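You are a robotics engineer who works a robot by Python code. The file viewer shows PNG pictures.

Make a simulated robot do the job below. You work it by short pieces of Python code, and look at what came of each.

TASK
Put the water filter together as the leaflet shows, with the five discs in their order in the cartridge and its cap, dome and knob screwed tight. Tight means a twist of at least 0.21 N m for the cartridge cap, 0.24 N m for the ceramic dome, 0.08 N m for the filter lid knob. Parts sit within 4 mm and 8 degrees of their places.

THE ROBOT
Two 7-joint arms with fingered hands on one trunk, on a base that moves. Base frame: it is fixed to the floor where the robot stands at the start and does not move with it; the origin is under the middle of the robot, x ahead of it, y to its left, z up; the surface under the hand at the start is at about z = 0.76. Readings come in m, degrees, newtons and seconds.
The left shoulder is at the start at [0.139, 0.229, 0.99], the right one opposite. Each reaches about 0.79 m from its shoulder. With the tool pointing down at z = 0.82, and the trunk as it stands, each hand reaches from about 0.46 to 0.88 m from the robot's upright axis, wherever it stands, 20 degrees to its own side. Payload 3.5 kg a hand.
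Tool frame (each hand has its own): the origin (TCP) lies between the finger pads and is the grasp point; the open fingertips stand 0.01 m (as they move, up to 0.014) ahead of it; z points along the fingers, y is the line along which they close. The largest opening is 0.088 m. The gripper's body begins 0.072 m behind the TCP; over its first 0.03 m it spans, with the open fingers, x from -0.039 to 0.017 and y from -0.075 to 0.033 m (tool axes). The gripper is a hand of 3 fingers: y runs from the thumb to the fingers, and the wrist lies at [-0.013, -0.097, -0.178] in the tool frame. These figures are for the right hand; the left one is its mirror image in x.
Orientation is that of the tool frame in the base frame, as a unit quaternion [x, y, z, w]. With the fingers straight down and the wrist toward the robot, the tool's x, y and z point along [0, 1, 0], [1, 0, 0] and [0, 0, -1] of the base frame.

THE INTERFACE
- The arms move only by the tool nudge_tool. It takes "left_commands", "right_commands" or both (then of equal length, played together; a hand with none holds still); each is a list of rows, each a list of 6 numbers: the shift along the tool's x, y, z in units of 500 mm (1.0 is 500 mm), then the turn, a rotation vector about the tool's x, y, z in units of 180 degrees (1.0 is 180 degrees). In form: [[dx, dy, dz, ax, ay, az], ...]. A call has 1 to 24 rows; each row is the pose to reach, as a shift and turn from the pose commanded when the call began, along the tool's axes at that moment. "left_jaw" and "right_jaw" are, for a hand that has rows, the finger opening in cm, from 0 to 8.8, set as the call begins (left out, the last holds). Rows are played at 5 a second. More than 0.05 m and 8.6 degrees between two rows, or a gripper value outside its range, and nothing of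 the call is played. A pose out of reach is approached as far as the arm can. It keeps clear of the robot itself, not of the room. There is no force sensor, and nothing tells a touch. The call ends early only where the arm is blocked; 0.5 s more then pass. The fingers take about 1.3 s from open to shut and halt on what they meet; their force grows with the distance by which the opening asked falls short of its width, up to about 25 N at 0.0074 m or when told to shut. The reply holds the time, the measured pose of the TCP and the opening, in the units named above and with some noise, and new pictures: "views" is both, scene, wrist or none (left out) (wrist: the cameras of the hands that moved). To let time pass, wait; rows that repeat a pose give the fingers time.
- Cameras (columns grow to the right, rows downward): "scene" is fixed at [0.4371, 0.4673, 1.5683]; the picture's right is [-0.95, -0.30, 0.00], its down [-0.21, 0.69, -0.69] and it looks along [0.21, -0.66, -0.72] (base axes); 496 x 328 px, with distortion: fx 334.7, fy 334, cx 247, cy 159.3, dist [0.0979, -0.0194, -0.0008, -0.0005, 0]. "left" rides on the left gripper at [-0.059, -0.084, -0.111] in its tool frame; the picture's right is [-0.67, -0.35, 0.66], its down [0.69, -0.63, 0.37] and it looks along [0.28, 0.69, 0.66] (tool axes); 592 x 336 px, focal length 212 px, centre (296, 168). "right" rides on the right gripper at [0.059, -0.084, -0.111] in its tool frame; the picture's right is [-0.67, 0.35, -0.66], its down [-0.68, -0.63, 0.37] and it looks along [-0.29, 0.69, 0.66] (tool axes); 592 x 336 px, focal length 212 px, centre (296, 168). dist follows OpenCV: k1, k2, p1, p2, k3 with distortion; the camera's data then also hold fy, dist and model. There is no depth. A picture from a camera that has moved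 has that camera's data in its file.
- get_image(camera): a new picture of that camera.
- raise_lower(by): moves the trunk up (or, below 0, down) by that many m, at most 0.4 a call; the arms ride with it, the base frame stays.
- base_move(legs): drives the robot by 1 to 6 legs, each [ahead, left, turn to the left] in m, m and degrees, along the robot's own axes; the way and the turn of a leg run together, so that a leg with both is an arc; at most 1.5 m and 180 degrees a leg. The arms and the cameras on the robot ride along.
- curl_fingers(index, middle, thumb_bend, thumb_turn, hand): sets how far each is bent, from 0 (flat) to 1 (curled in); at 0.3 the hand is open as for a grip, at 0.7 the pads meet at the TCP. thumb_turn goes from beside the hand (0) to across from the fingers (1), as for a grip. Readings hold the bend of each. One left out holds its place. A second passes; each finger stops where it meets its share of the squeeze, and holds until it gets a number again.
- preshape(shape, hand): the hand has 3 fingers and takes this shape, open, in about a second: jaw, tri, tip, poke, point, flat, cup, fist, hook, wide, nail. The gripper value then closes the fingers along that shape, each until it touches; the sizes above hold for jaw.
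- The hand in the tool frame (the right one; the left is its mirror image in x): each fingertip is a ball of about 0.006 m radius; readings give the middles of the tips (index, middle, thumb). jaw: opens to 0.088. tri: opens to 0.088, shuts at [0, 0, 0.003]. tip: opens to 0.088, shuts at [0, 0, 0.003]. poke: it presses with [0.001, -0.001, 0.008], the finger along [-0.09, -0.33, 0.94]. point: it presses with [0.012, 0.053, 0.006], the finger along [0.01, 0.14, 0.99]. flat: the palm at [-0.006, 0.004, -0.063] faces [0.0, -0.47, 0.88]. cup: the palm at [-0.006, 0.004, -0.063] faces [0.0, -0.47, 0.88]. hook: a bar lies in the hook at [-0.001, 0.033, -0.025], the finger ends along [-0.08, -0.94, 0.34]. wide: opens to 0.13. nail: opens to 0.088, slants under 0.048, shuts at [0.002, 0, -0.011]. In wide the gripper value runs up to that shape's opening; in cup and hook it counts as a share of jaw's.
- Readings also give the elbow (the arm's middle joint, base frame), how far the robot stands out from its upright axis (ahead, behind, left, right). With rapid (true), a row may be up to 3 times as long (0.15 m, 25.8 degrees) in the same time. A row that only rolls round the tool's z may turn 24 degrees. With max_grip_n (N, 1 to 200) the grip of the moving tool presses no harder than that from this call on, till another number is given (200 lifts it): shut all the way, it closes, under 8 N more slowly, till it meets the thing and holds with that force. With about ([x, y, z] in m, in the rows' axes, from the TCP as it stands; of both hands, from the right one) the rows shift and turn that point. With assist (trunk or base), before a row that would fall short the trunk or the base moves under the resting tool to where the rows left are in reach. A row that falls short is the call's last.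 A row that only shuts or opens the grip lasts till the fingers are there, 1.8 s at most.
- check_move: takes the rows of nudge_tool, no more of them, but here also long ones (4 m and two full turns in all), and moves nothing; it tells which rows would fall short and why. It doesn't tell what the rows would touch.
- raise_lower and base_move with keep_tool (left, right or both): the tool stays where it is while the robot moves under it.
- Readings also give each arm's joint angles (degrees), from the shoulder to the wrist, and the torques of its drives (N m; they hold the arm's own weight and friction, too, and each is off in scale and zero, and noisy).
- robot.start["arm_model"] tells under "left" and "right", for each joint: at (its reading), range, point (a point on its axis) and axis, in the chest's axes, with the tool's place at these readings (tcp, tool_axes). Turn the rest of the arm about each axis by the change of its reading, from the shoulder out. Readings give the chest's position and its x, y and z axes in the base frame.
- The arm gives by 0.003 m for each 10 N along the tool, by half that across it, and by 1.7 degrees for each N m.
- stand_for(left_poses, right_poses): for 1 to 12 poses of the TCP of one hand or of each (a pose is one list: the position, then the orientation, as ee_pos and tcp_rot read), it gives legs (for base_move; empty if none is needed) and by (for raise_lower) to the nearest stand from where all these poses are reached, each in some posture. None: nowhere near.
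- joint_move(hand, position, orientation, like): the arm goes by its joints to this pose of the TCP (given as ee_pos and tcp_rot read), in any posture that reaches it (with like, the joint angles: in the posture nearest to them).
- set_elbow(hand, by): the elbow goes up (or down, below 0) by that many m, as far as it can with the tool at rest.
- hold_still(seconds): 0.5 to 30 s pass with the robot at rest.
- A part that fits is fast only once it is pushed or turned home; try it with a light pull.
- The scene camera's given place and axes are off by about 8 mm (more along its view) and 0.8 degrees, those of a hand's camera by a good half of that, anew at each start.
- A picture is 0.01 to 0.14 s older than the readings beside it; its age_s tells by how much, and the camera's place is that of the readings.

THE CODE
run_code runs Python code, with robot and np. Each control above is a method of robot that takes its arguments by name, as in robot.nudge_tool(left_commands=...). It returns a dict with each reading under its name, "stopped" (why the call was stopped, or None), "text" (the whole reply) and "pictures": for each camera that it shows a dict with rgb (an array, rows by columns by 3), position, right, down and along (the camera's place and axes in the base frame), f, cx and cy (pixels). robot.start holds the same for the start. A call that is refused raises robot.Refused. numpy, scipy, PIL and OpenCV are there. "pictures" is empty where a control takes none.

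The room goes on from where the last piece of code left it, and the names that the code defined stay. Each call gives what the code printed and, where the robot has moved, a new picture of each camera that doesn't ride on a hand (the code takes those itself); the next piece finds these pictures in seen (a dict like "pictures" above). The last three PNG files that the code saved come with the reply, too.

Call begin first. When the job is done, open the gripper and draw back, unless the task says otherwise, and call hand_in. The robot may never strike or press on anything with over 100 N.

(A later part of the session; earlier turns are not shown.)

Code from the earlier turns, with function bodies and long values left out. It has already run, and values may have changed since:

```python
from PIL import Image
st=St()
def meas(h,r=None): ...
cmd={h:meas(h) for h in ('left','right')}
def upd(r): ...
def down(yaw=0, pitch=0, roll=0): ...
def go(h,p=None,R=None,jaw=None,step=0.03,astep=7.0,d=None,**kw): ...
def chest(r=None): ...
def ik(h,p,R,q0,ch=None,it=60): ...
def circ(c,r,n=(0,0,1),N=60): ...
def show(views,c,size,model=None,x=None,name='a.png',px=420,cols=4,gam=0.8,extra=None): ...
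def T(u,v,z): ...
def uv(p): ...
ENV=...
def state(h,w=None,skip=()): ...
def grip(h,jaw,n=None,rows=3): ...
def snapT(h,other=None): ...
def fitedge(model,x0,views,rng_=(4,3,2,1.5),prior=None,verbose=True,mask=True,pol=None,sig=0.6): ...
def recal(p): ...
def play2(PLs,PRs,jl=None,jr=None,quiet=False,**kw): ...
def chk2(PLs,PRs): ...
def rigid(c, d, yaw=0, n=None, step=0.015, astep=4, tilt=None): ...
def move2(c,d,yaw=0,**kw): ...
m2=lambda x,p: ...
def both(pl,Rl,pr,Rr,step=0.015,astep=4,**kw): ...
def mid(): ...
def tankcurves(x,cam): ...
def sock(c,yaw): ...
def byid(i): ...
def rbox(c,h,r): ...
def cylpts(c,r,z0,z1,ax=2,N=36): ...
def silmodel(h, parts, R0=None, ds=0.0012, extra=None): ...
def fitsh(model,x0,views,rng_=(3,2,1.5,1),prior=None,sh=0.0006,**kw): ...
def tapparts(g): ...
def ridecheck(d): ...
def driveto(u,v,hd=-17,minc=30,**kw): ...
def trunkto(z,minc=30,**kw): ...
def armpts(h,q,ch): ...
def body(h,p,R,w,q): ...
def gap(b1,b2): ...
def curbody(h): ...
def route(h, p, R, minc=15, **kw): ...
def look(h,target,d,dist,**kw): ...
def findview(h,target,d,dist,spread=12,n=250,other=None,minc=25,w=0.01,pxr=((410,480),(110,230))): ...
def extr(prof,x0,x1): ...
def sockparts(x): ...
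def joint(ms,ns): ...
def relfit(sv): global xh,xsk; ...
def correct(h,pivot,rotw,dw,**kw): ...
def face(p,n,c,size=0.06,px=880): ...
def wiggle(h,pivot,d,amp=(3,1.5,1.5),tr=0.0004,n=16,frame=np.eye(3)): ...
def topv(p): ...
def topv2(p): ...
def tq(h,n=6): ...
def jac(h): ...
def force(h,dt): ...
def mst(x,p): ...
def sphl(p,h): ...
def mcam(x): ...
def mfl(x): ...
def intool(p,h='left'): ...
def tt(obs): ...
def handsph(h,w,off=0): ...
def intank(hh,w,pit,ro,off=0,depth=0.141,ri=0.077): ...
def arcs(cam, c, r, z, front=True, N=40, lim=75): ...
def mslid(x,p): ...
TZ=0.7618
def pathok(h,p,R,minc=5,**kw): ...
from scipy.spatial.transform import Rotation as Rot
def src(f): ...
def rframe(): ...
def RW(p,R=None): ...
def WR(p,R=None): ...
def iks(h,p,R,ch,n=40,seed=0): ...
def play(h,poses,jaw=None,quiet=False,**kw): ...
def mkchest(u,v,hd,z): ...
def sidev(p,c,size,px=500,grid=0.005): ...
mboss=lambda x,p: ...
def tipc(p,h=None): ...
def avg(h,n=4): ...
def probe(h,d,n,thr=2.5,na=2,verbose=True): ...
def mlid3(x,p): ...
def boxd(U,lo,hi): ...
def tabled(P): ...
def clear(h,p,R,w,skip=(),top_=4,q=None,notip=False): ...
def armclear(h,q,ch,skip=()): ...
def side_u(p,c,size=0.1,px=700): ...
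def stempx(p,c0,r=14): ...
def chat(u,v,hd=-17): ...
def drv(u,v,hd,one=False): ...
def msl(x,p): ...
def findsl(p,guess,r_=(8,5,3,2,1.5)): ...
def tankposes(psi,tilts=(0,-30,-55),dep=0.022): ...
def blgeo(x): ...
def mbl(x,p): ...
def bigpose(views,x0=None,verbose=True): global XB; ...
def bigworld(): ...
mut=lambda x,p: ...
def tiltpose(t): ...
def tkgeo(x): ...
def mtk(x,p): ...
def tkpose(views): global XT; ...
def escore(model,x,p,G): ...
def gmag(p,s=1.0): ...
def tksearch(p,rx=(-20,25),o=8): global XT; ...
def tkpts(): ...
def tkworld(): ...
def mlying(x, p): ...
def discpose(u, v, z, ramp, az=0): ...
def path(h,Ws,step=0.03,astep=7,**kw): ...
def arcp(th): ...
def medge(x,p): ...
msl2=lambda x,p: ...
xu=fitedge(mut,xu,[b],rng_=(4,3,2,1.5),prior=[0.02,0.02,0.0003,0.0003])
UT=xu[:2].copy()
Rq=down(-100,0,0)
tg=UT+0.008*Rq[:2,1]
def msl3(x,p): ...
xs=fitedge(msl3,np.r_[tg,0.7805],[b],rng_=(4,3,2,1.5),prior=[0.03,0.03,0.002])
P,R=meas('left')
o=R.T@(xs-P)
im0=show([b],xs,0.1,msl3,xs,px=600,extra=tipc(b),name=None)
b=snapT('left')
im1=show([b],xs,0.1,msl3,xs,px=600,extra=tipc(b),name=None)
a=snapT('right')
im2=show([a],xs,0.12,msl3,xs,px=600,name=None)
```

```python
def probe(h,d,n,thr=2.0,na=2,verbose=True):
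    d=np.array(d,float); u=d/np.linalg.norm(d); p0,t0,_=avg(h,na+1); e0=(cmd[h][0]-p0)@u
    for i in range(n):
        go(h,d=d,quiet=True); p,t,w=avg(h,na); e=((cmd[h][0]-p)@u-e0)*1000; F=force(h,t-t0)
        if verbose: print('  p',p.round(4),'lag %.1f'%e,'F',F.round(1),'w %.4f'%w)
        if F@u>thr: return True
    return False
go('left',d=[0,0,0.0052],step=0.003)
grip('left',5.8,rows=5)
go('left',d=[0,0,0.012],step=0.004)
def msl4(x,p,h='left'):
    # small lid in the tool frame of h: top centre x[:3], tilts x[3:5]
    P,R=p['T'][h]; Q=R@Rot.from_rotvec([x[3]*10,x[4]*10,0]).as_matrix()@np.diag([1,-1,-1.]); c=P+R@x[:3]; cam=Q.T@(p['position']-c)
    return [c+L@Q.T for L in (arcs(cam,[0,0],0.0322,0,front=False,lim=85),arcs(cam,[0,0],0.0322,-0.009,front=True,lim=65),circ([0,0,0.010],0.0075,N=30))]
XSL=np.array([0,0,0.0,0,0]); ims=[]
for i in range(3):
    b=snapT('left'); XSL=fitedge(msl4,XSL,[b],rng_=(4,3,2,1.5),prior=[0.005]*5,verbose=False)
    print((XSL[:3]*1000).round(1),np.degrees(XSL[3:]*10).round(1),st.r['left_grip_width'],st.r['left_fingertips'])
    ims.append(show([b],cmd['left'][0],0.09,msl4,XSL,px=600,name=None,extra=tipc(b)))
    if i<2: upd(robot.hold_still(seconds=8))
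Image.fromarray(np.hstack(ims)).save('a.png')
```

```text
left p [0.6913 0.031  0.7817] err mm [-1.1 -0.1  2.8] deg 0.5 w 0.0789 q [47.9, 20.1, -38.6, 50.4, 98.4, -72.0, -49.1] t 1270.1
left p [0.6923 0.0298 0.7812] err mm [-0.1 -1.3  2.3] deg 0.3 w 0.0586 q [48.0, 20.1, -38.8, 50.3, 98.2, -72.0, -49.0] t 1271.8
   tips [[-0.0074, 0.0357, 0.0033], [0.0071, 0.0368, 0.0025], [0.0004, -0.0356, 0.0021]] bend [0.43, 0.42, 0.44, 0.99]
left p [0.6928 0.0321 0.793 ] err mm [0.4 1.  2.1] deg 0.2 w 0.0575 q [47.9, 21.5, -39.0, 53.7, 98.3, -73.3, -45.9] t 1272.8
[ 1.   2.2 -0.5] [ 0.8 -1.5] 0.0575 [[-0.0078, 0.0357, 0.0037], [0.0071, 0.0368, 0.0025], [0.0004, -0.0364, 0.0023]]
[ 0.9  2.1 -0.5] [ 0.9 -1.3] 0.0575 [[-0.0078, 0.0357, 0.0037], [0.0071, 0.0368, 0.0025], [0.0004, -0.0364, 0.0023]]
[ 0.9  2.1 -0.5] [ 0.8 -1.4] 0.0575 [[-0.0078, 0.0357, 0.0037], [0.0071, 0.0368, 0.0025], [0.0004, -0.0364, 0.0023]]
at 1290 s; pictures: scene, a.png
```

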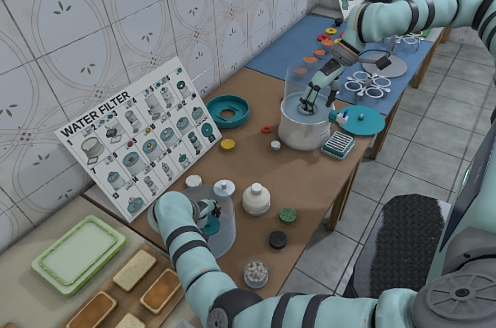

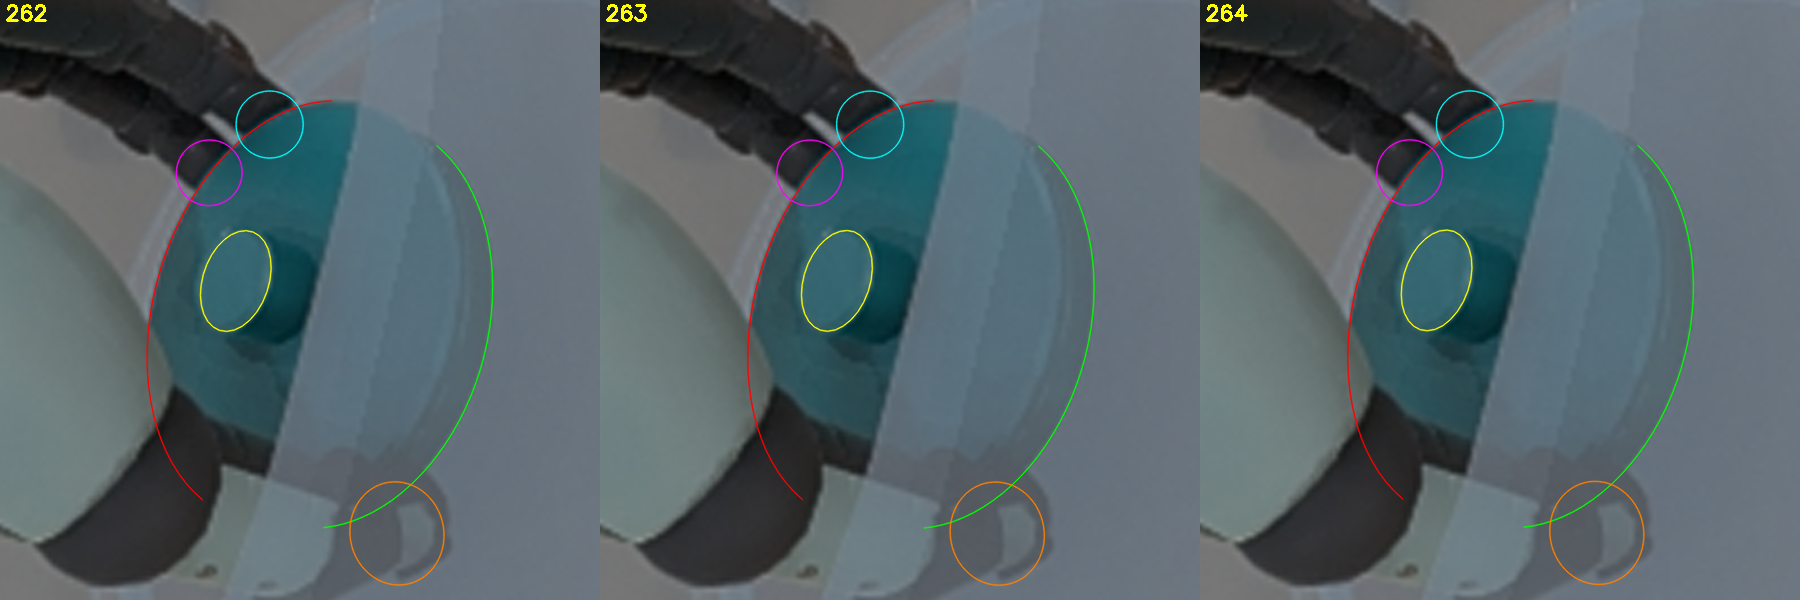

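```python
grip('left',5.45,rows=4)
for i in range(2):
    upd(robot.hold_still(seconds=3))
    b=snapT('left'); XSL=fitedge(msl4,XSL,[b],rng_=(4,3,2,1.5),prior=[0.005]*5,verbose=False)
    print((XSL[:3]*1000).round(1),np.degrees(XSL[3:]*10).round(1),st.r['left_grip_width'],st.r['left_fingertips'])
SB=np.array([0.5362,0.1155]); print(uv(np.r_[SB,0]))
for yaw in (-100,-80,-60,-40,-20):
    R_=down(yaw,0,0); q,e=ik('left',np.r_[SB,0.79],R_,st.r['left_joint angles']); print(yaw,clear('left',np.r_[SB,0.795],R_,0.07,skip=('table',))[:2],q.round(),armclear('left',q,chest()))
```

```text
left p [0.6927 0.0319 0.7928] err mm [0.3 0.8 1.9] deg 0.2 w 0.056 q [47.9, 21.5, -39.0, 53.6, 98.3, -73.3, -46.0] t 1291.8
   tips [[-0.0077, 0.0333, 0.0033], [0.0066, 0.0363, 0.0029], [0.0004, -0.0351, 0.0019]] bend [0.44, 0.43, 0.45, 0.99]
[ 2.5  0.7 -0.5] [ 0.6 -1. ] 0.0558 [[-0.0072, 0.0339, 0.0031], [0.0065, 0.0351, 0.0031], [0.0004, -0.0351, 0.0019]]
[3.  0.7 0. ] [ 0.1 -2.2] 0.055 [[-0.0072, 0.0339, 0.0031], [0.0079, 0.0349, 0.0031], [-0.0003, -0.0343, 0.0022]]
[0.479  0.2672 0.    ]
-100 [(-4, 'orange', 'flange'), (64, 'upper', 'palm')] [ 22.  41. -43. 103.  85. -69. -24.] (33, 'orange')
-80 [(2, 'orange', 'flange'), (53, 'upper', 'finger')] [ 17.  41. -42. 109.  65. -63.   0.] (42, 'orange')
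-60 [(17, 'orange', 'flange'), (42, 'upper', 'finger')] [ 11.  36. -39. 114.  46. -67.  26.] (58, 'orange')
-40 [(36, 'orange', 'flange'), (38, 'upper', 'finger')] [  5.  27. -36. 117.  30. -77.  46.] (78, 'orange')
-20 [(39, 'upper', 'finger'), (48, 'orange', 'palm')] [  0.  17. -34. 116.  16. -88.  62.] (99, 'orange')
at 1299 s; pictures: scene
```

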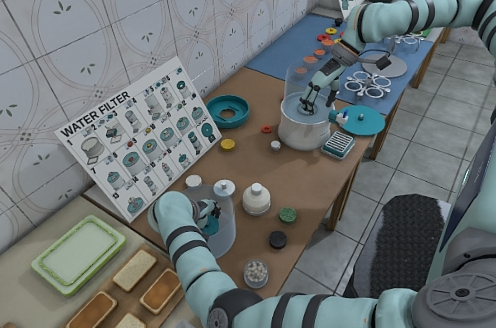

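```python
go('left',d=[0,0,-0.0118],step=0.004)
grip('left',7.4,rows=4)
b=snapT('left'); XSL=fitedge(msl4,XSL,[b],rng_=(5,4,3,2,1.5),prior=[0.005]*5,verbose=False); print((XSL[:3]*1000).round(1))
R=cmd['left'][1]; go('left',d=R@np.array([XSL[0]-0.0003,XSL[1]-0.001,0]))
grip('left',5.8,rows=5)
go('left',d=[0,0,0.02],step=0.005)
b=snapT('left'); XSL=fitedge(msl4,np.zeros(5),[b],rng_=(5,4,3,2,1.5),prior=[0.005]*5,verbose=False); print((XSL[:3]*1000).round(1),np.degrees(XSL[3:]*10).round(1),st.r['left_grip_width'],st.r['left_fingertips'])
RB=down(-35,0,0)
if abs(XSL[0])<0.002 and abs(XSL[2])<0.002 and st.r['left_grip_width']>0.056:
    p_=cmd['left'][0]
    path('left',[(np.r_[p_[:2],0.905],Rq),(T(0.56,0.235,0.915),down(-60,0,0)),(T(0.49,0.255,0.90),RB),(np.r_[SB,0.83],RB)],step=0.02)
b=snapT('left'); XSL=fitedge(msl4,XSL,[b],rng_=(5,4,3,2,1.5),prior=[0.005]*5,verbose=False); print((XSL[:3]*1000).round(1),np.degrees(XSL[3:]*10).round(1),st.r['left_grip_width'],st.r['left_fingertips'])
state('left'); show([b],cmd['left'][0]-[0,0,0.02],0.12,msl4,XSL,px=800,extra=[circ(np.r_[SB,0.79],0.03),circ(np.r_[SB,TZ],0.03)])
```

```text
left p [0.6925 0.0323 0.7807] err mm [0.1 1.2 1.6] deg 0.3 w 0.0548 q [48.1, 20.0, -38.6, 50.2, 98.2, -72.2, -49.0] t 1299.7
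left p [0.6924 0.0323 0.7805] err mm [0.  1.2 1.4] deg 0.2 w 0.0738 q [48.0, 20.1, -38.6, 50.2, 98.2, -72.2, -48.9] t 1301.5
   tips [[-0.0064, 0.0431, 0.0032], [0.0072, 0.0452, 0.0037], [-0.0002, -0.0437, 0.0016]] bend [0.36, 0.34, 0.37, 0.98]
[ 4.1 -0.8 -1.6]
left p [0.6964 0.0323 0.7804] err mm [-0.1  0.1  1.3] deg 0.3 w 0.0737 q [48.6, 19.7, -38.2, 48.5, 98.7, -72.4, -50.1] t 1302.5
left p [0.6969 0.0325 0.7801] err mm [0.4 0.3 1. ] deg 0.3 w 0.0594 q [48.6, 19.8, -38.3, 48.8, 98.6, -72.5, -49.9] t 1304.6
   tips [[-0.0088, 0.035, 0.0022], [0.0069, 0.0357, 0.0024], [-0.0012, -0.0358, 0.0025]] bend [0.43, 0.43, 0.44, 0.99]
left p [0.6978 0.0325 0.8006] err mm [1.3 0.3 1.5] deg 0.2 w 0.059 q [48.6, 21.9, -38.5, 53.8, 98.9, -74.4, -45.3] t 1305.9
[-0.5  0.4 -0.1] [ 0.5 -0.9] 0.0584 [[-0.0068, 0.0361, 0.0029], [0.0069, 0.0357, 0.0024], [0.0, -0.0364, 0.0025]]
left p [0.537  0.1166 0.8305] err mm [0.8 1.1 0.5] deg 0.3 w 0.0579 q [17.7, 40.4, -49.2, 124.6, 34.3, -86.1, 73.6] t 1310.9
[ 0.5  0.2 -0.2] [ 1.9 -4.4] 0.0579 [[-0.0071, 0.0348, 0.003], [0.008, 0.0373, 0.0033], [-0.0002, -0.0368, 0.0022]]
clear [(41, 'upper', 'finger'), (48, 'orange', 'palm'), (60, 'table', 'tip'), (135, 'dome', 'finger')] arm (103, 'orange') elbow [0.2497 0.5626 0.9902] chest z 1.2234
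at 1311 s; pictures: scene, a.png
```

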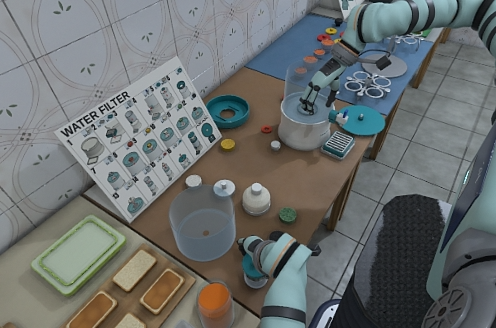

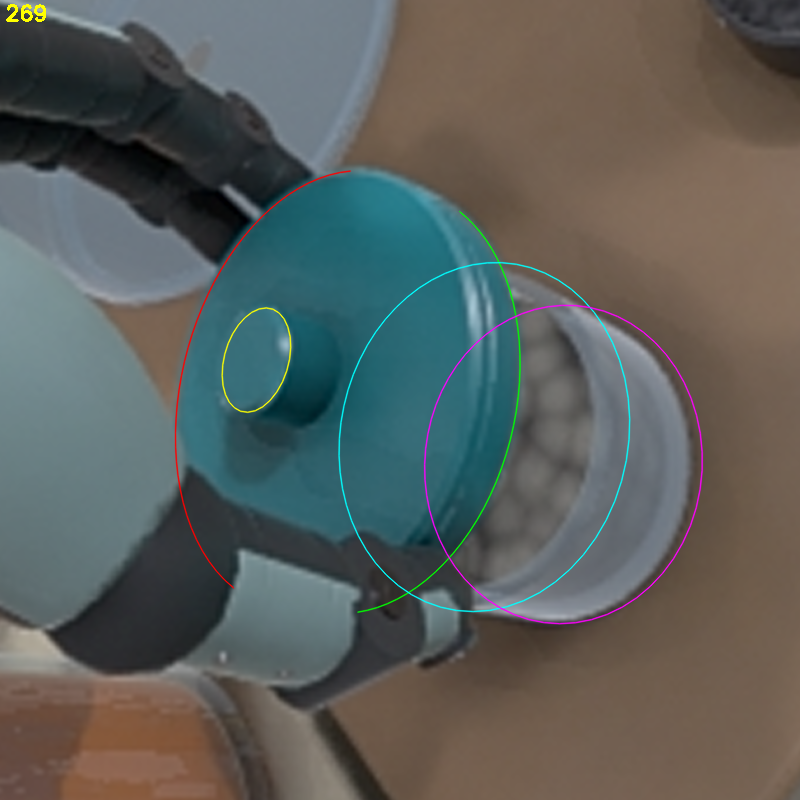

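```python
print(st.r['time_s'],st.r['left_grip_width'])
ENV['sbox']=('cyl',SB.copy(),0.033,TZ,0.80)
a=look('right',np.r_[SB,0.795],T(0.15,0.93,-0.33),0.22)
b=snapT('left')
if a is not None:
    show([a,b],np.r_[SB,0.80],0.1,px=800,extra=[circ(np.r_[SB,0.79],0.03),circ(np.r_[SB,TZ],0.03)]+msl4(XSL,a))
```

```text
1311.4 0.0579
view [0.5508 0.1586 0.8231] [ 22.  26. -44.  84. 115. -24. -48.] clear 28 gap 77
right p [ 0.5723 -0.0074  0.8228] err mm [-0.8  2.  -0.3] deg 0.2 w 0.0399 q [19.9, 24.1, -41.3, 85.3, 109.3, -26.2, -43.9] t 1314.5
at 1316 s; pictures: scene, a.png
```

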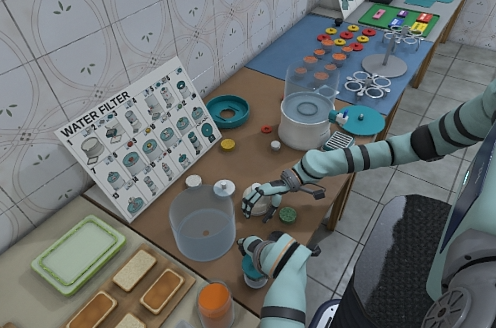

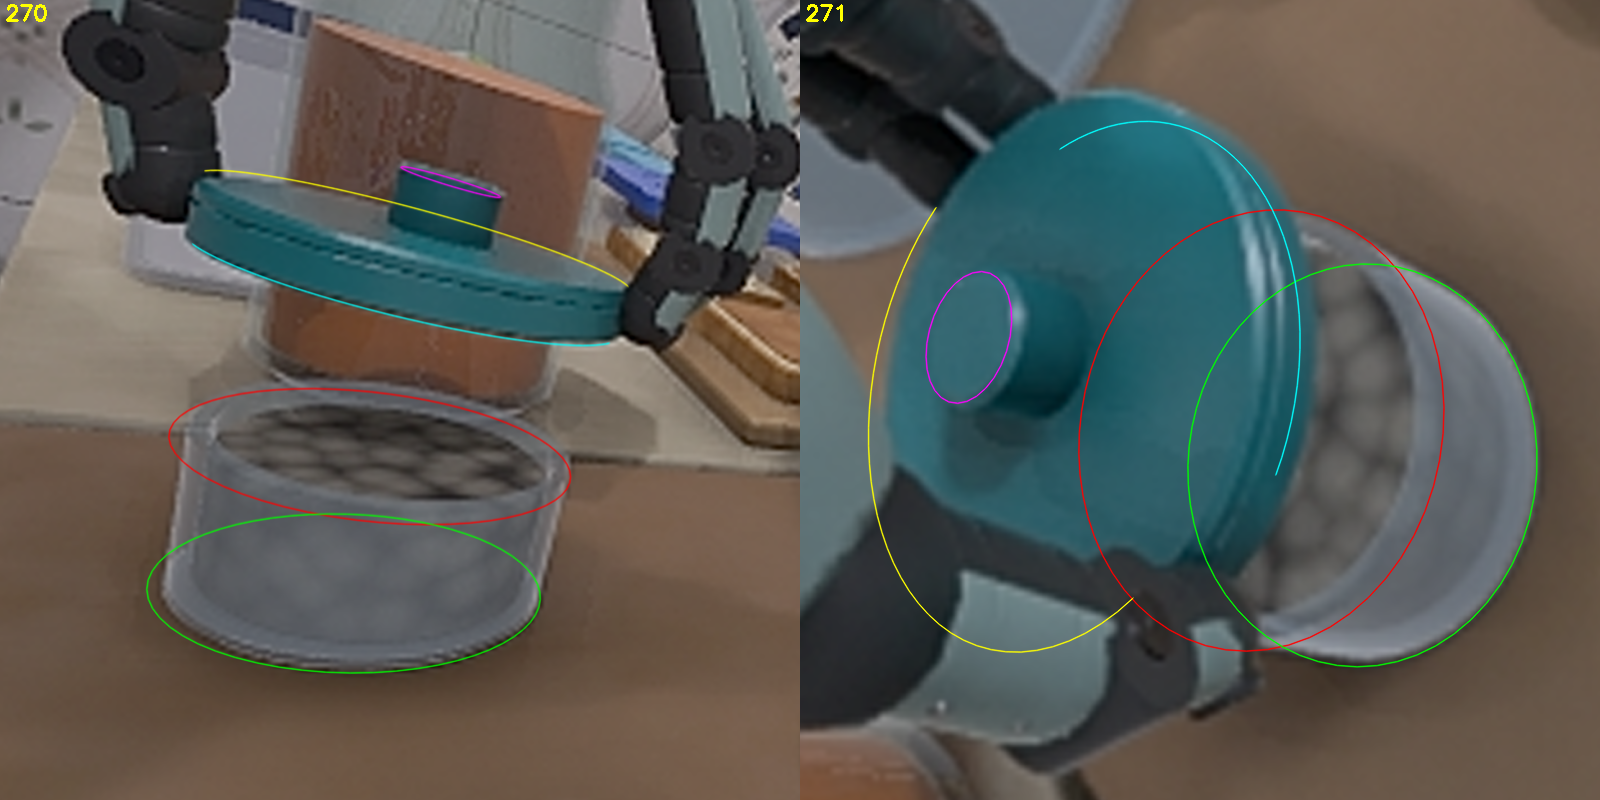

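```python
def cylsil(cam,c,Q,r,z0,z1,top_far=True,bot_near=True,sides=True,top_near=False,limf=85,limn=80):
    # outline of a short cylinder with axis Q[:,2] about c, from z0 (bottom) to z1 (top)
    cl=Q.T@(cam-c); out=[]
    if top_far: out.append(arcs(cl,[0,0],r,z1,front=cl[2]<z1,lim=limf))
    if top_near: out.append(arcs(cl,[0,0],r,z1,front=cl[2]>=z1,lim=limn))
    if bot_near: out.append(arcs(cl,[0,0],r,z0,front=cl[2]>z0,lim=limn))
    if sides:
        a0=np.arctan2(cl[1],cl[0]); da=np.arccos(min(1,r/np.hypot(cl[0],cl[1])))
        for s_ in (-1,1): out.append(np.array([[r*np.cos(a0+s_*da),r*np.sin(a0+s_*da),z] for z in np.linspace(z0+0.1*(z1-z0),z1-0.1*(z1-z0),12)]))
    return [c+L@Q.T for L in out]
I3=np.eye(3)
def tiltQ(a_,b_): return Rot.from_rotvec([a_*10,b_*10,0]).as_matrix()
def mbox(x,p):
    r_=p['h']=='right'
    return cylsil(p['position'],np.r_[x[:2],0],I3,x[2],x[4],x[3],top_far=r_,sides=r_)
def mlidw(x,p):
    Q=tiltQ(x[3],x[4]); return cylsil(p['position'],x[:3],Q,x[5],-0.009,0,sides=False,limn=65)+cylsil(p['position'],x[:3],Q,0.0075,0,0.010,bot_near=False)
xb=fitedge(mbox,[SB[0]+0.001,SB[1],0.029,0.792,TZ],[a,b],rng_=(3,2,1.5,1.5),prior=[0.01,0.01,0.003,0.005,0.002])
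P,R=meas('left'); xl=fitedge(mlidw,np.r_[P+R@XSL[:3],0,0,0.0322],[a,b],rng_=(4,3,2,1.5,1.5),prior=[0.01]*5+[0.001])
print('lid-box',(xl[:2]-xb[:2])*1000,'tilt',np.degrees(xl[3:5]*10),'gap',(xl[2]-0.009-xb[3])*1000)
im1=show([a,b],np.r_[SB,0.80],0.1,mlidw,xl,px=600,name=None); im2=show([a,b],np.r_[SB,0.80],0.1,mbox,xb,px=600,name=None)
Image.fromarray(np.vstack([np.hstack([im1,sidev(a,np.r_[xb[:2],0.80],0.1,600)]),np.hstack([im2,np.zeros((600,600,3),np.uint8)])])).save('a.png')
```

```text
fit [0.5375 0.1164 0.0289 0.792  0.761 ] [(102, 0.23), (17, 0.43)]
fit [ 0.5376  0.1166  0.831  -0.0083  0.0066  0.0335] [(131, 0.24), (86, 0.19)]
lid-box [0.0977 0.1838] tilt [-4.7286  3.7531] gap 29.98299884146416
at 1316 s; pictures: a.png
```

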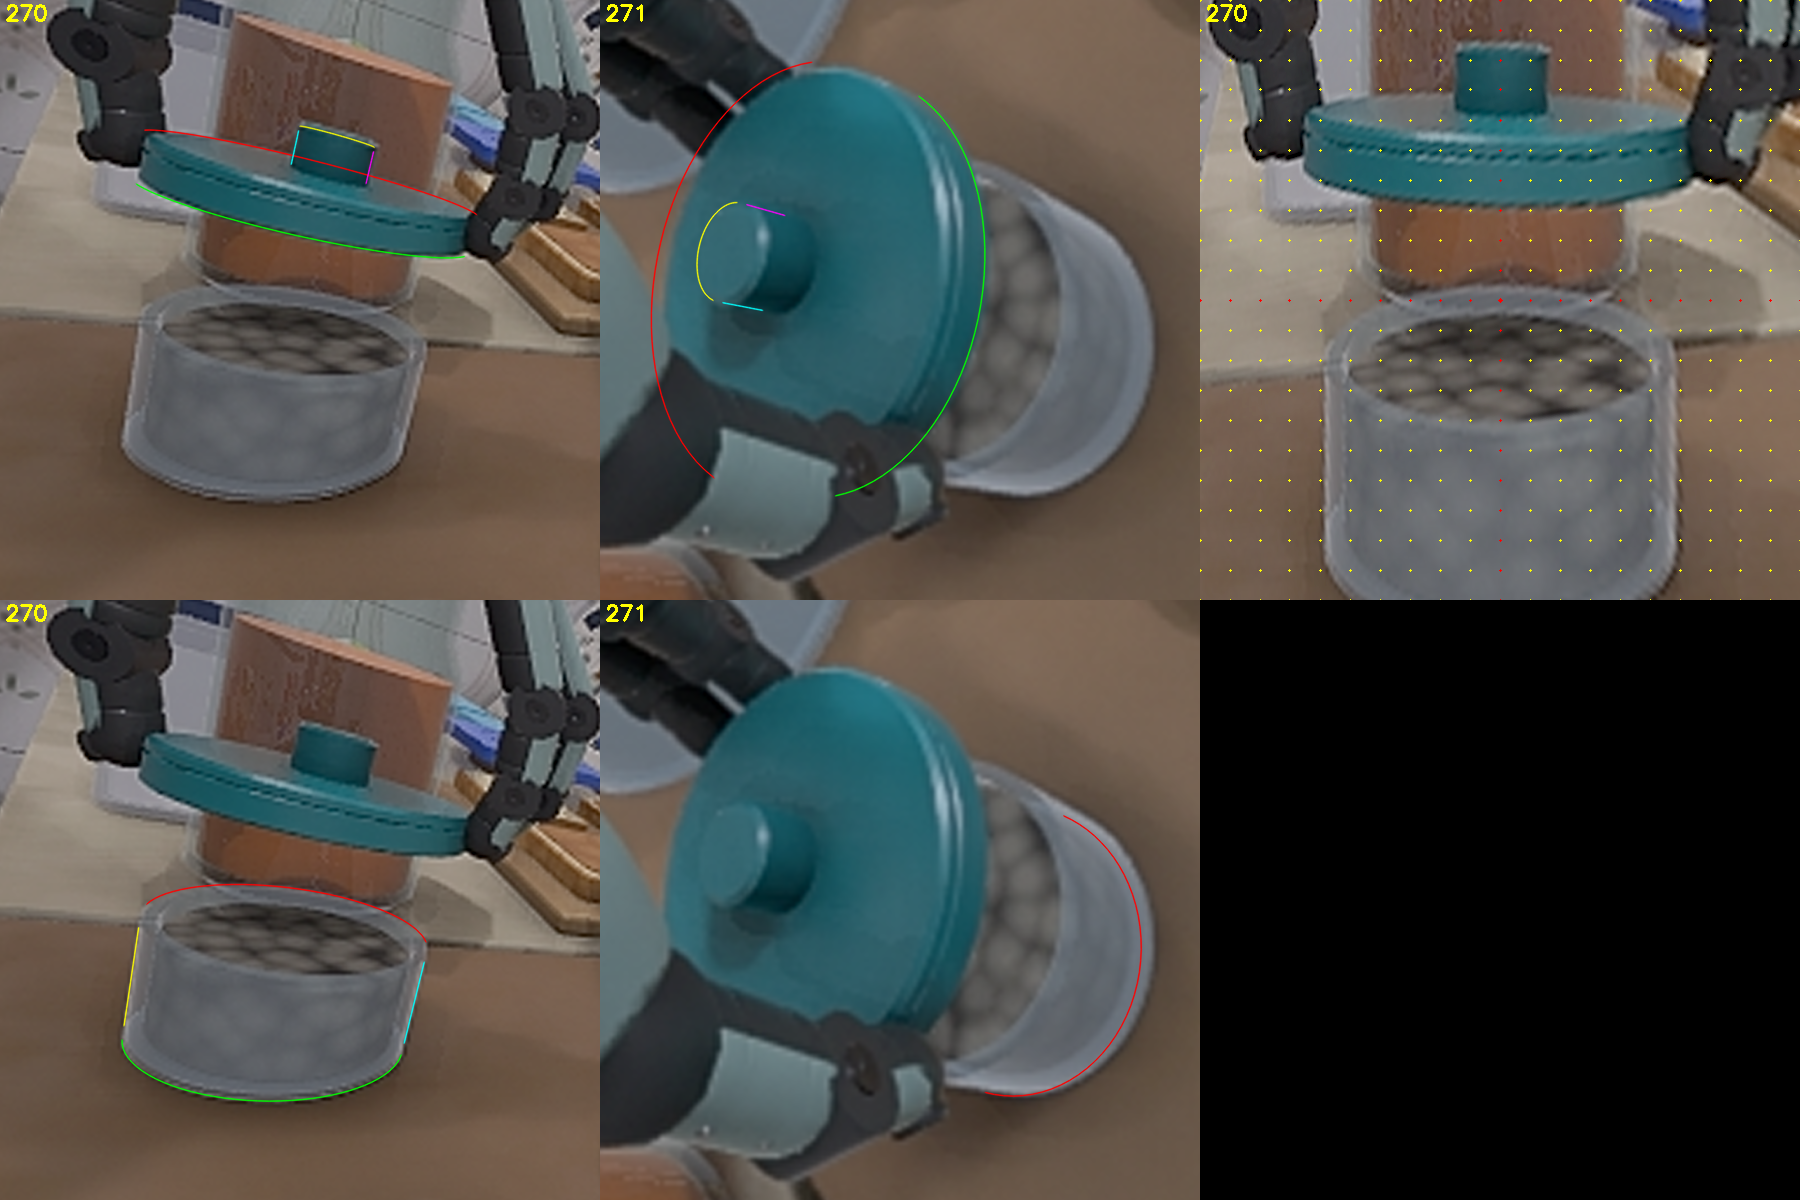

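```python
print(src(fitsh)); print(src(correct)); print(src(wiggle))
def mpair(x,p):
    # x: box xy, box top z, lid offset xyz, lid tilts
    return mbox([x[0],x[1],0.029,x[2],x[2]-0.0305],p)+mlidw([x[0]+x[3],x[1]+x[4],x[2]+x[5],x[6],x[7],0.0324],p)
x0=np.r_[xb[:2],0.792,0,0,0.039,xl[3],xl[4]]
r_=fitsh(mpair,x0,[a,b],prior=[0.003]*3+[0.01]*5)
print(r_)
```

```text
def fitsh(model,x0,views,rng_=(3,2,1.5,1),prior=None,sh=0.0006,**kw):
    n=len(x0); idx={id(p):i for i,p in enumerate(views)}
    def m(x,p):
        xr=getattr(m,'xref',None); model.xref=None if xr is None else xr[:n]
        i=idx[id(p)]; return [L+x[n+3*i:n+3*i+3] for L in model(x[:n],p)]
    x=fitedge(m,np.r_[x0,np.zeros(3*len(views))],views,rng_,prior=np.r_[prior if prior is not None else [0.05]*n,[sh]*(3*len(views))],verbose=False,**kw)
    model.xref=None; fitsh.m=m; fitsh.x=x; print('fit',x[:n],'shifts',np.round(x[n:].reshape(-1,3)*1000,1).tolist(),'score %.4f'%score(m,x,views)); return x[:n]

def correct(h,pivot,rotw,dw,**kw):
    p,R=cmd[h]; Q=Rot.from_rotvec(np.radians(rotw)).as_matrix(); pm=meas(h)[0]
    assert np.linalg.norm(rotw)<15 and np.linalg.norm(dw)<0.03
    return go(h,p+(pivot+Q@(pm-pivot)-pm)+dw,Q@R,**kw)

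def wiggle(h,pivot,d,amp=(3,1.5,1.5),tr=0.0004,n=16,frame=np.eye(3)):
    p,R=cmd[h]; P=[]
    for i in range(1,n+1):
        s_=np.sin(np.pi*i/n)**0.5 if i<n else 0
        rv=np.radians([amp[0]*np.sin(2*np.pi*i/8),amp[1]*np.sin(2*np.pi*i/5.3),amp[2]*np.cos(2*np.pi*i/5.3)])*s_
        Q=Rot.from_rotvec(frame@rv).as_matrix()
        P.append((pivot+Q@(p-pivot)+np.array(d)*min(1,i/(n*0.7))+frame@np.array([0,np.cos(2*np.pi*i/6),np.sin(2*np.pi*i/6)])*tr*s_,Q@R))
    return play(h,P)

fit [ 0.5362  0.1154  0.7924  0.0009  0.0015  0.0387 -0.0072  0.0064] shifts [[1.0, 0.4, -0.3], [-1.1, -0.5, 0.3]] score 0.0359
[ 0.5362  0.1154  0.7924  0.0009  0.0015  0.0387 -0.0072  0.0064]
at 1316 s; pictures: none, as the robot has not moved
```

```python
xp=r_
piv=np.r_[xp[:2]+xp[3:5],xp[2]+xp[5]]
correct('left',piv,[-np.degrees(xp[6]*10),-np.degrees(xp[7]*10),0],np.array([-xp[3],-xp[4],-(xp[5]-0.014)]),step=0.006,astep=2)
a=snapT('right'); b=snapT('left')
xp=fitsh(mpair,np.r_[xp[:3],0,0,0.014,0,0],[a,b],prior=[0.003]*3+[0.01]*5); print((xp[3:6]*1000).round(1),np.degrees(xp[6:]*10).round(1),st.r['left_grip_width'])
im1=show([a,b],np.r_[SB,0.79],0.09,fitsh.m,fitsh.x,px=600,name=None)
Image.fromarray(np.hstack([im1,sidev(a,np.r_[xb[:2],0.79],0.09,600)])).save('a.png')
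```

```text
left p [0.5364 0.1153 0.8071] err mm [1.1 1.3 1.8] deg 0.4 w 0.0577 q [17.1, 37.2, -52.6, 120.8, 26.9, -87.3, 73.4] t 1316.8
fit [ 0.5373  0.1154  0.7927  0.0008  0.001   0.0133  0.0041 -0.0004] shifts [[0.3, 1.4, -1.5], [-0.3, -1.4, 1.5]] score 0.0336
[ 0.8  1.  13.3] [ 2.4 -0.2] 0.0574
at 1318 s; pictures: scene, a.png
```

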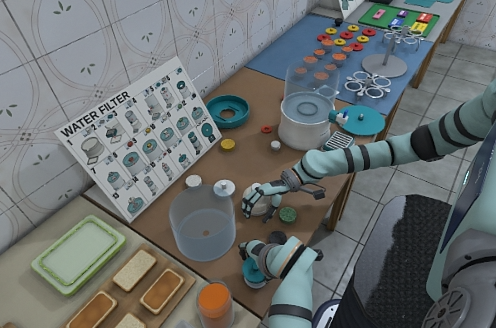

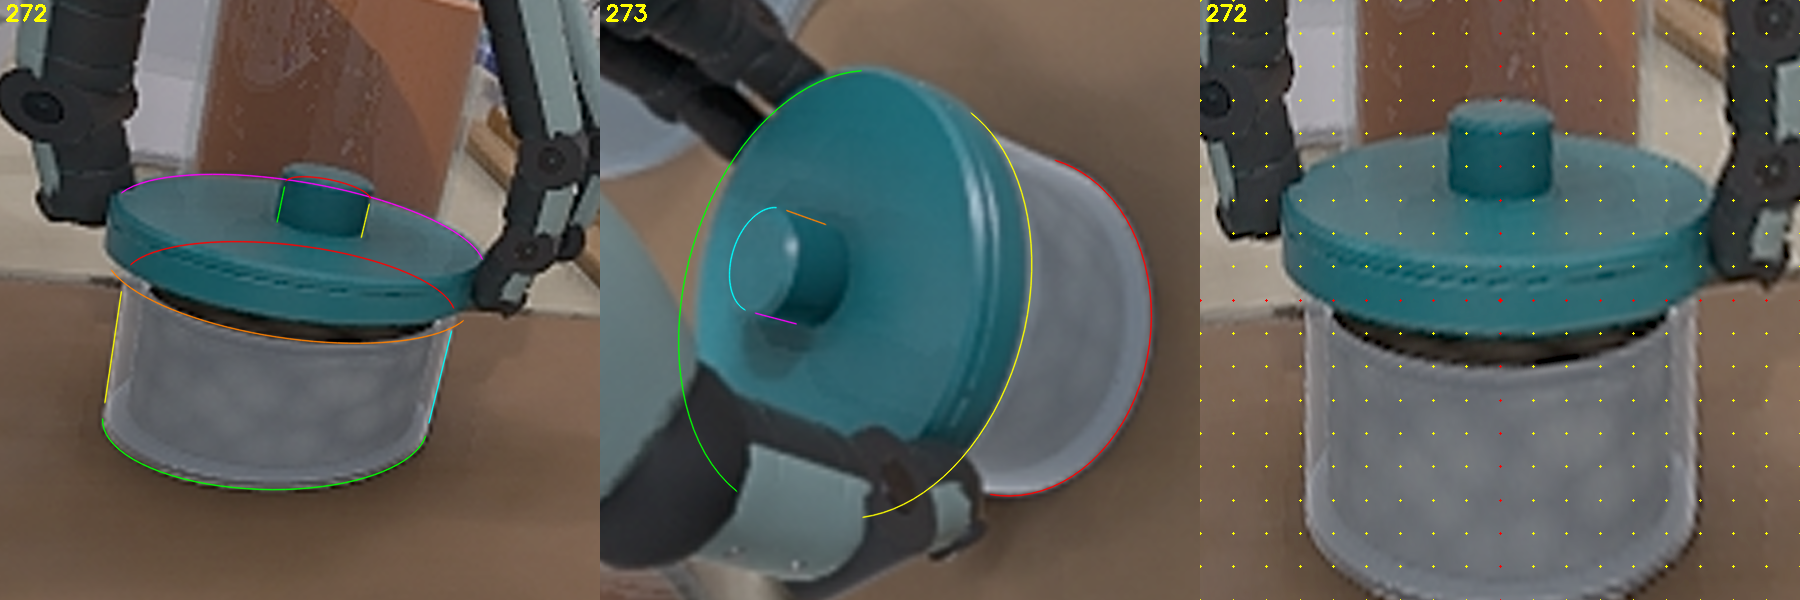

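```python
P,R=meas('left')
ml=lambda x,p:mlidw(np.r_[x,0.0323],p)
xl=fitsh(ml,np.r_[P+R@XSL[:3],0,0],[a,b],rng_=(4,3,2,1.5,1),prior=[0.005]*5,pol=[-1,0.5,0.5],sh=0.001); sh_=fitsh.x[5:].reshape(2,3); m_l,x_l=fitsh.m,fitsh.x.copy()
idx={id(a):0,id(b):1}
mb=lambda x,p:[L+sh_[idx[id(p)]] for L in cylsil(p['position'],np.r_[x[:2],0],I3,x[3],x[2],x[2]+0.02,top_far=False,sides=p['h']=='right')]
xb=fitedge(mb,[0.537,0.1155,0.7615,0.0292],[a,b],rng_=(3,2,1.5,1),prior=[0.005,0.005,0.003,0.001])
print('lid-box',((xl[:2]-xb[:2])*1000).round(1),'tilt',np.degrees(xl[3:5]*10).round(1),'top over table',(xl[2]-xb[2])*1000)
im1=show([a,b],np.r_[SB,0.79],0.09,m_l,x_l,px=800,name=None); im2=show([a,b],np.r_[SB,0.79],0.09,mb,xb,px=800,name=None)
Image.fromarray(np.where((im1!=show([a,b],np.r_[SB,0.79],0.09,px=800,name=None)).any(2,keepdims=True),im1,im2)).save('a.png')
```

```text
fit [0.5373 0.1148 0.8075 0.0011 0.0053] shifts [[-1.1, -0.3, 0.8], [1.1, 0.2, -0.8]] score 0.0340
fit [0.5371 0.1139 0.762  0.0287] [(64, 0.26), (40, 0.25)]
lid-box [0.2 0.9] tilt [0.6 3. ] top over table 45.51692944177865
at 1318 s; pictures: a.png
```

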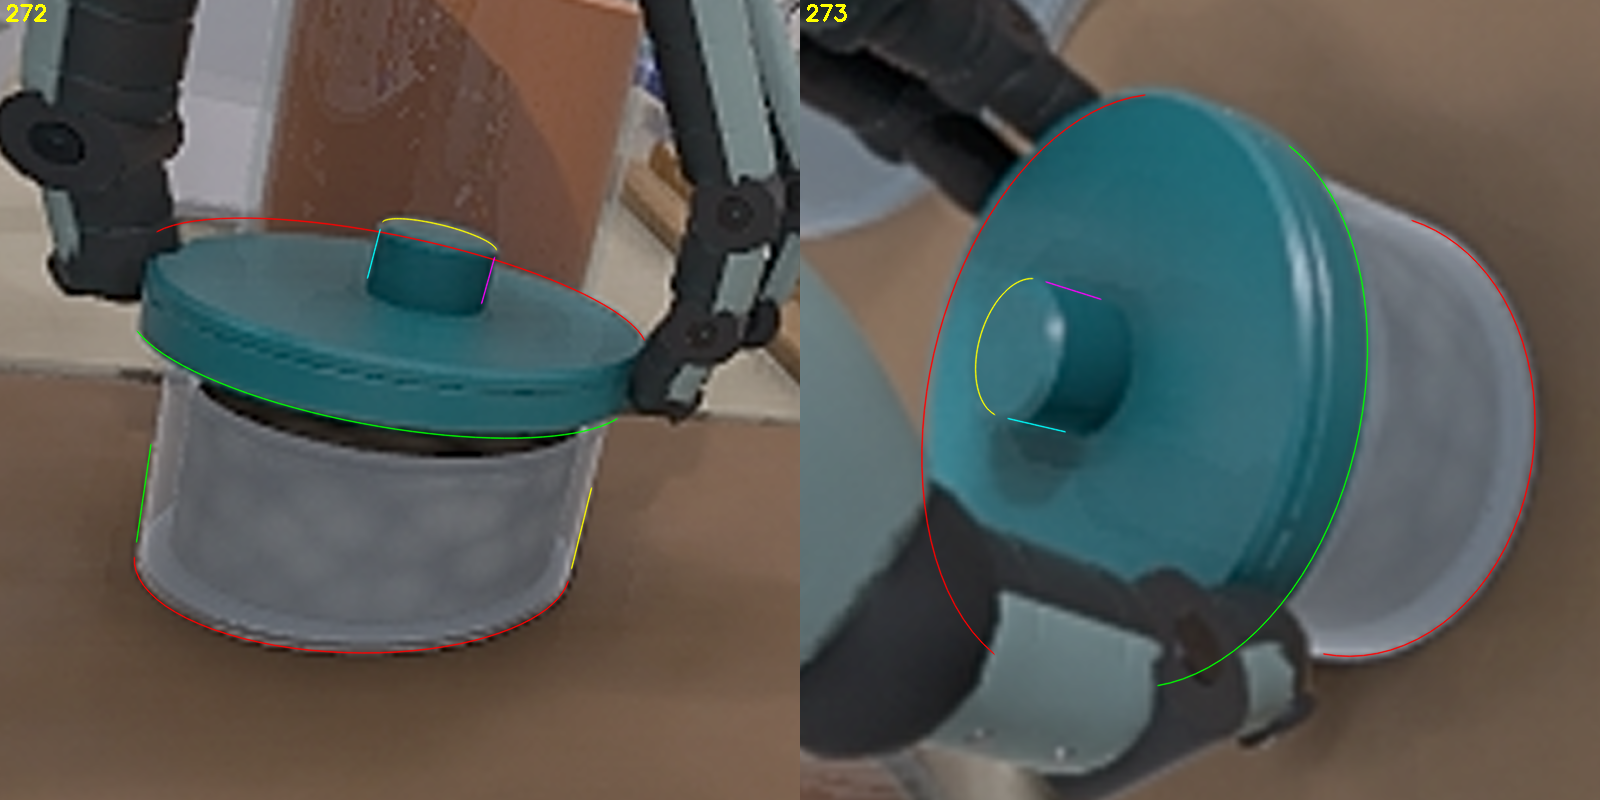

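```python
go('left',d=[-0.0002,-0.0007,-0.003],step=0.002)
hit=probe('left',[0,0,-0.0018],7,thr=2.5,na=1)
a=snapT('right'); b=snapT('left')
im1=show([b],np.r_[SB,0.79],0.09,px=700,name=None)
Image.fromarray(np.hstack([im1,sidev(a,np.r_[xb[:2],0.785],0.09,700)])).save('a.png')
```

```text
left p [0.5346 0.1147 0.8024] err mm [-0.5  1.4  0.1] deg 0.4 w 0.0574 q [16.8, 37.1, -52.9, 120.4, 26.2, -86.7, 73.4] t 1318.7
  p [0.5342 0.1145 0.8023] lag 0.4 F [-0.5  0.6  0.3] w 0.0574
  p [0.5354 0.1146 0.7995] lag -0.6 F [ 0.5 -0.4 -0.7] w 0.0574
  p [0.5352 0.1138 0.7981] lag -0.2 F [ 0.6 -0.2 -0.8] w 0.0579
  p [0.5342 0.1131 0.7957] lag -0.8 F [ 0.6 -0.4 -0.5] w 0.0579
  p [0.5343 0.114  0.7942] lag -0.5 F [ 0.4 -0.4 -1.4] w 0.0571
  p [0.5351 0.1153 0.7907] lag -2.2 F [ 0.2 -0.6 -1.7] w 0.0571
  p [0.534  0.1124 0.7903] lag -0.8 F [-0.4  0.5 -1.4] w 0.0571
at 1329 s; pictures: scene, a.png
```

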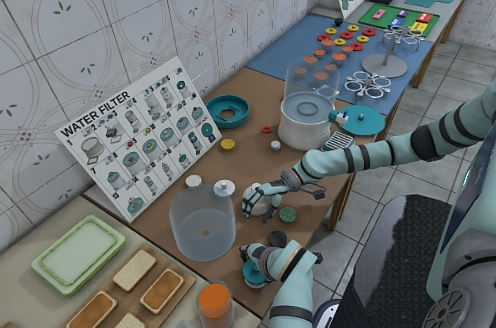

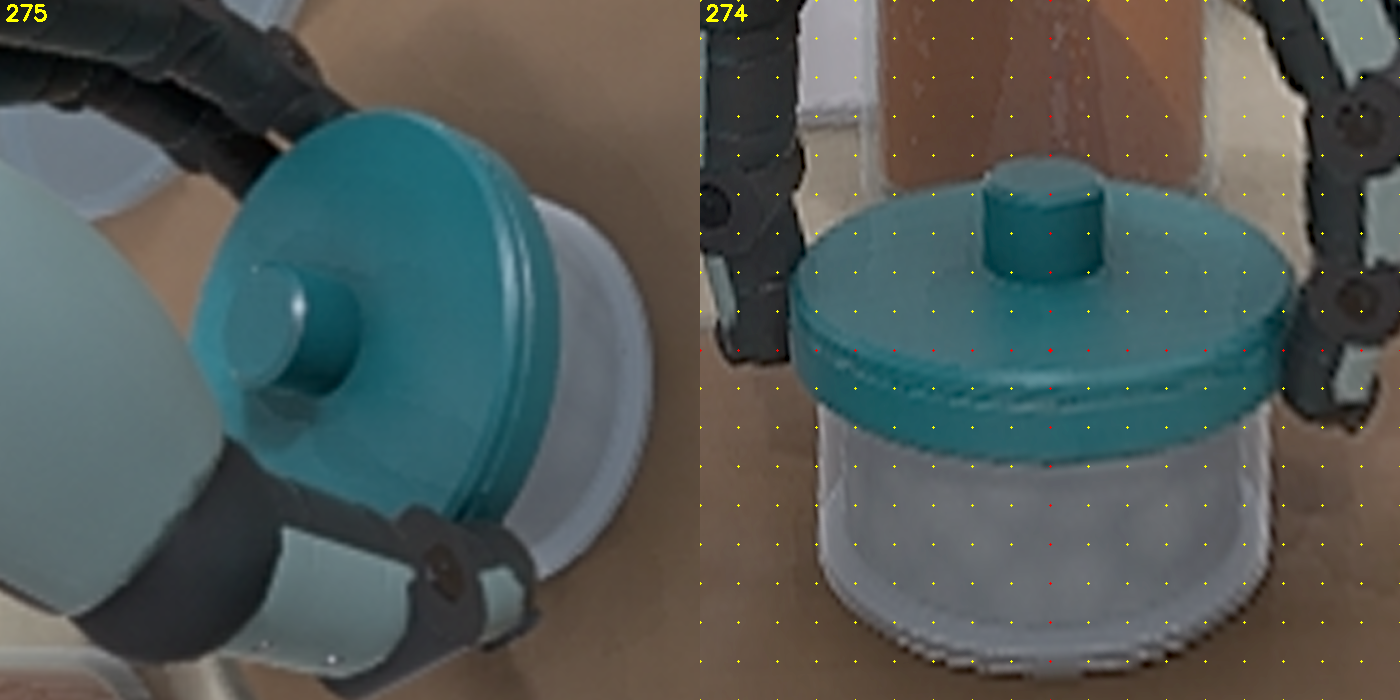

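```python
grip('left',7.4,rows=4)
a0_=snapT('right')
go('left',d=[0,0,0.022],step=0.01); RB=down(-35,0,0)
grip('left',3.0,rows=5)
go('left',np.r_[cmd['left'][0][:2],0.803],RB,step=0.005)
hit=probe('left',[0,0,-0.002],9,thr=20,na=1)
a=snapT('right')
go('left',d=[0,0,0.02],step=0.005)
a2=snapT('right')
Image.fromarray(np.hstack([sidev(p,np.r_[xb[:2],0.785],0.09,600) for p in (a0_,a,a2)])).save('a.png')
```

```text
left p [0.534  0.1124 0.79  ] err mm [-1.1 -0.9  0.3] deg 0.4 w 0.073 q [16.6, 36.5, -53.8, 117.9, 24.1, -84.0, 73.0] t 1330.5
   tips [[-0.0076, 0.0435, 0.003], [0.007, 0.0431, 0.0037], [0.0003, -0.0444, 0.0019]] bend [0.36, 0.36, 0.38, 0.99]
left p [0.5349 0.1134 0.8118] err mm [-0.2  0.1  0.1] deg 0.5 w 0.0727 q [17.3, 37.0, -52.3, 121.8, 27.8, -88.9, 73.8] t 1332.0
left p [0.5351 0.1134 0.8115] err mm [ 0.   0.1 -0.2] deg 0.4 w 0.029 q [17.3, 37.0, -52.3, 121.8, 27.8, -88.9, 73.8] t 1334.2
   tips [[-0.007, 0.0204, 0.0034], [0.0072, 0.0203, 0.0027], [0.0001, -0.0217, 0.003]] bend [0.57, 0.56, 0.57, 1.0]
left p [0.535  0.1148 0.8059] err mm [-0.1  1.5  2.9] deg 0.2 w 0.0292 q [16.9, 39.3, -51.3, 120.6, 29.7, -81.4, 72.6] t 1335.0
  p [0.5348 0.1146 0.8056] lag 1.9 F [-1.  -0.8 -7.1] w 0.0312
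  p [0.5346 0.1143 0.8059] lag 4.1 F [ -0.3  -0.7 -13.4] w 0.0294
  p [0.5345 0.1119 0.8071] lag 7.4 F [ -0.3  -2.8 -19.7] w 0.0303
  p [0.535  0.112  0.8069] lag 9.1 F [  1.7  -2.5 -24.7] w 0.0315
left p [0.5351 0.1143 0.8159] err mm [0.  1.  0.9] deg 0.3 w 0.0285 q [17.4, 39.8, -51.0, 122.2, 31.3, -83.4, 73.8] t 1342.1
at 1343 s; pictures: scene, a.png
```

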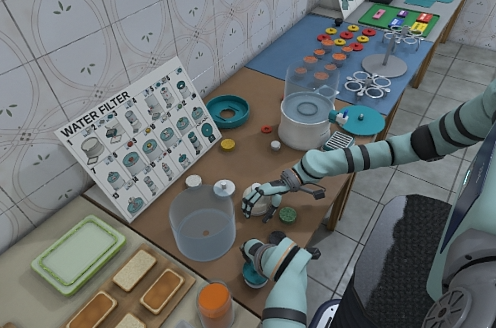

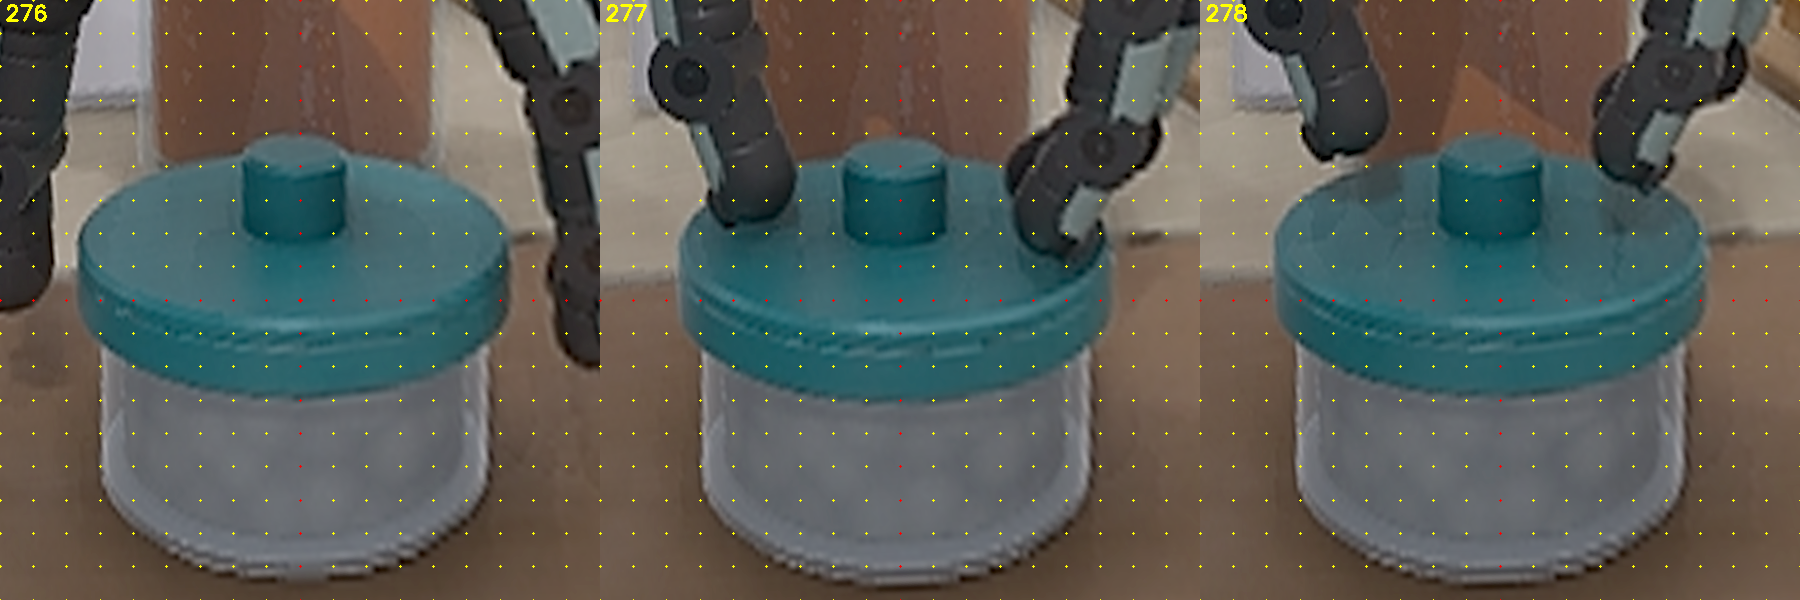

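```python
grip('left',7.4,rows=5)
b=snapT('left'); a=snapT('right'); P,R=meas('left')
xl=fitsh(ml,np.r_[P[:2],0.7955,0,0],[a,b],rng_=(4,3,2,1.5,1),prior=[0.005]*3+[0.002]*2,pol=[-1,0.5,0.5],sh=0.001); c_=xl[:3]+fitsh.x[8:11]; print(c_,R.T@(c_-P))
go('left',d=c_-P+[0,0,-0.0015],step=0.006)
grip('left',5.8,rows=5)
a1=snapT('right')
go('left',d=[0,0,0.0045],step=0.0015); upd(robot.hold_still(seconds=0.5))
a2=snapT('right')
go('left',d=[0,0,-0.005],step=0.0015)
Image.fromarray(np.hstack([sidev(p,np.r_[xb[:2],0.785],0.09,700) for p in (a1,a2)])).save('a.png')
```

```text
left p [0.5354 0.114  0.8156] err mm [0.3 0.7 0.6] deg 0.3 w 0.0759 q [17.4, 39.8, -51.0, 122.1, 31.3, -83.4, 73.8] t 1344.4
   tips [[-0.0082, 0.0429, 0.0046], [0.0061, 0.0429, 0.0024], [0.0004, -0.0439, 0.0023]] bend [0.35, 0.37, 0.36, 0.98]
fit [ 0.5365  0.1147  0.7953  0.0002 -0.0001] shifts [[-0.7, -0.2, 1.6], [0.7, 0.2, -1.6]] score 0.0356
[0.5372 0.1149 0.7936] [0.0022 0.0011 0.022 ]
left p [0.5367 0.1168 0.7921] err mm [-0.6  2.4  0.6] deg 0.3 w 0.0759 q [16.7, 39.1, -52.4, 117.9, 27.5, -78.1, 72.4] t 1346.6
left p [0.5364 0.1168 0.792 ] err mm [-0.9  2.4  0.5] deg 0.3 w 0.0596 q [16.7, 39.1, -52.4, 117.9, 27.5, -78.1, 72.4] t 1349.1
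   tips [[-0.0066, 0.0348, 0.004], [0.007, 0.0348, 0.0035], [0.0003, -0.0367, 0.0026]] bend [0.43, 0.44, 0.43, 0.99]
left p [0.5376 0.1144 0.7956] err mm [ 0.3 -0.  -0.4] deg 0.3 w 0.0578 q [16.8, 39.2, -52.0, 118.6, 28.3, -79.1, 72.5] t 1350.8
left p [0.5381 0.1146 0.7913] err mm [0.8 0.2 0.3] deg 0.3 w 0.0621 q [16.7, 39.0, -52.2, 117.8, 27.6, -78.1, 72.2] t 1353.2
at 1353 s; pictures: scene, a.png
```

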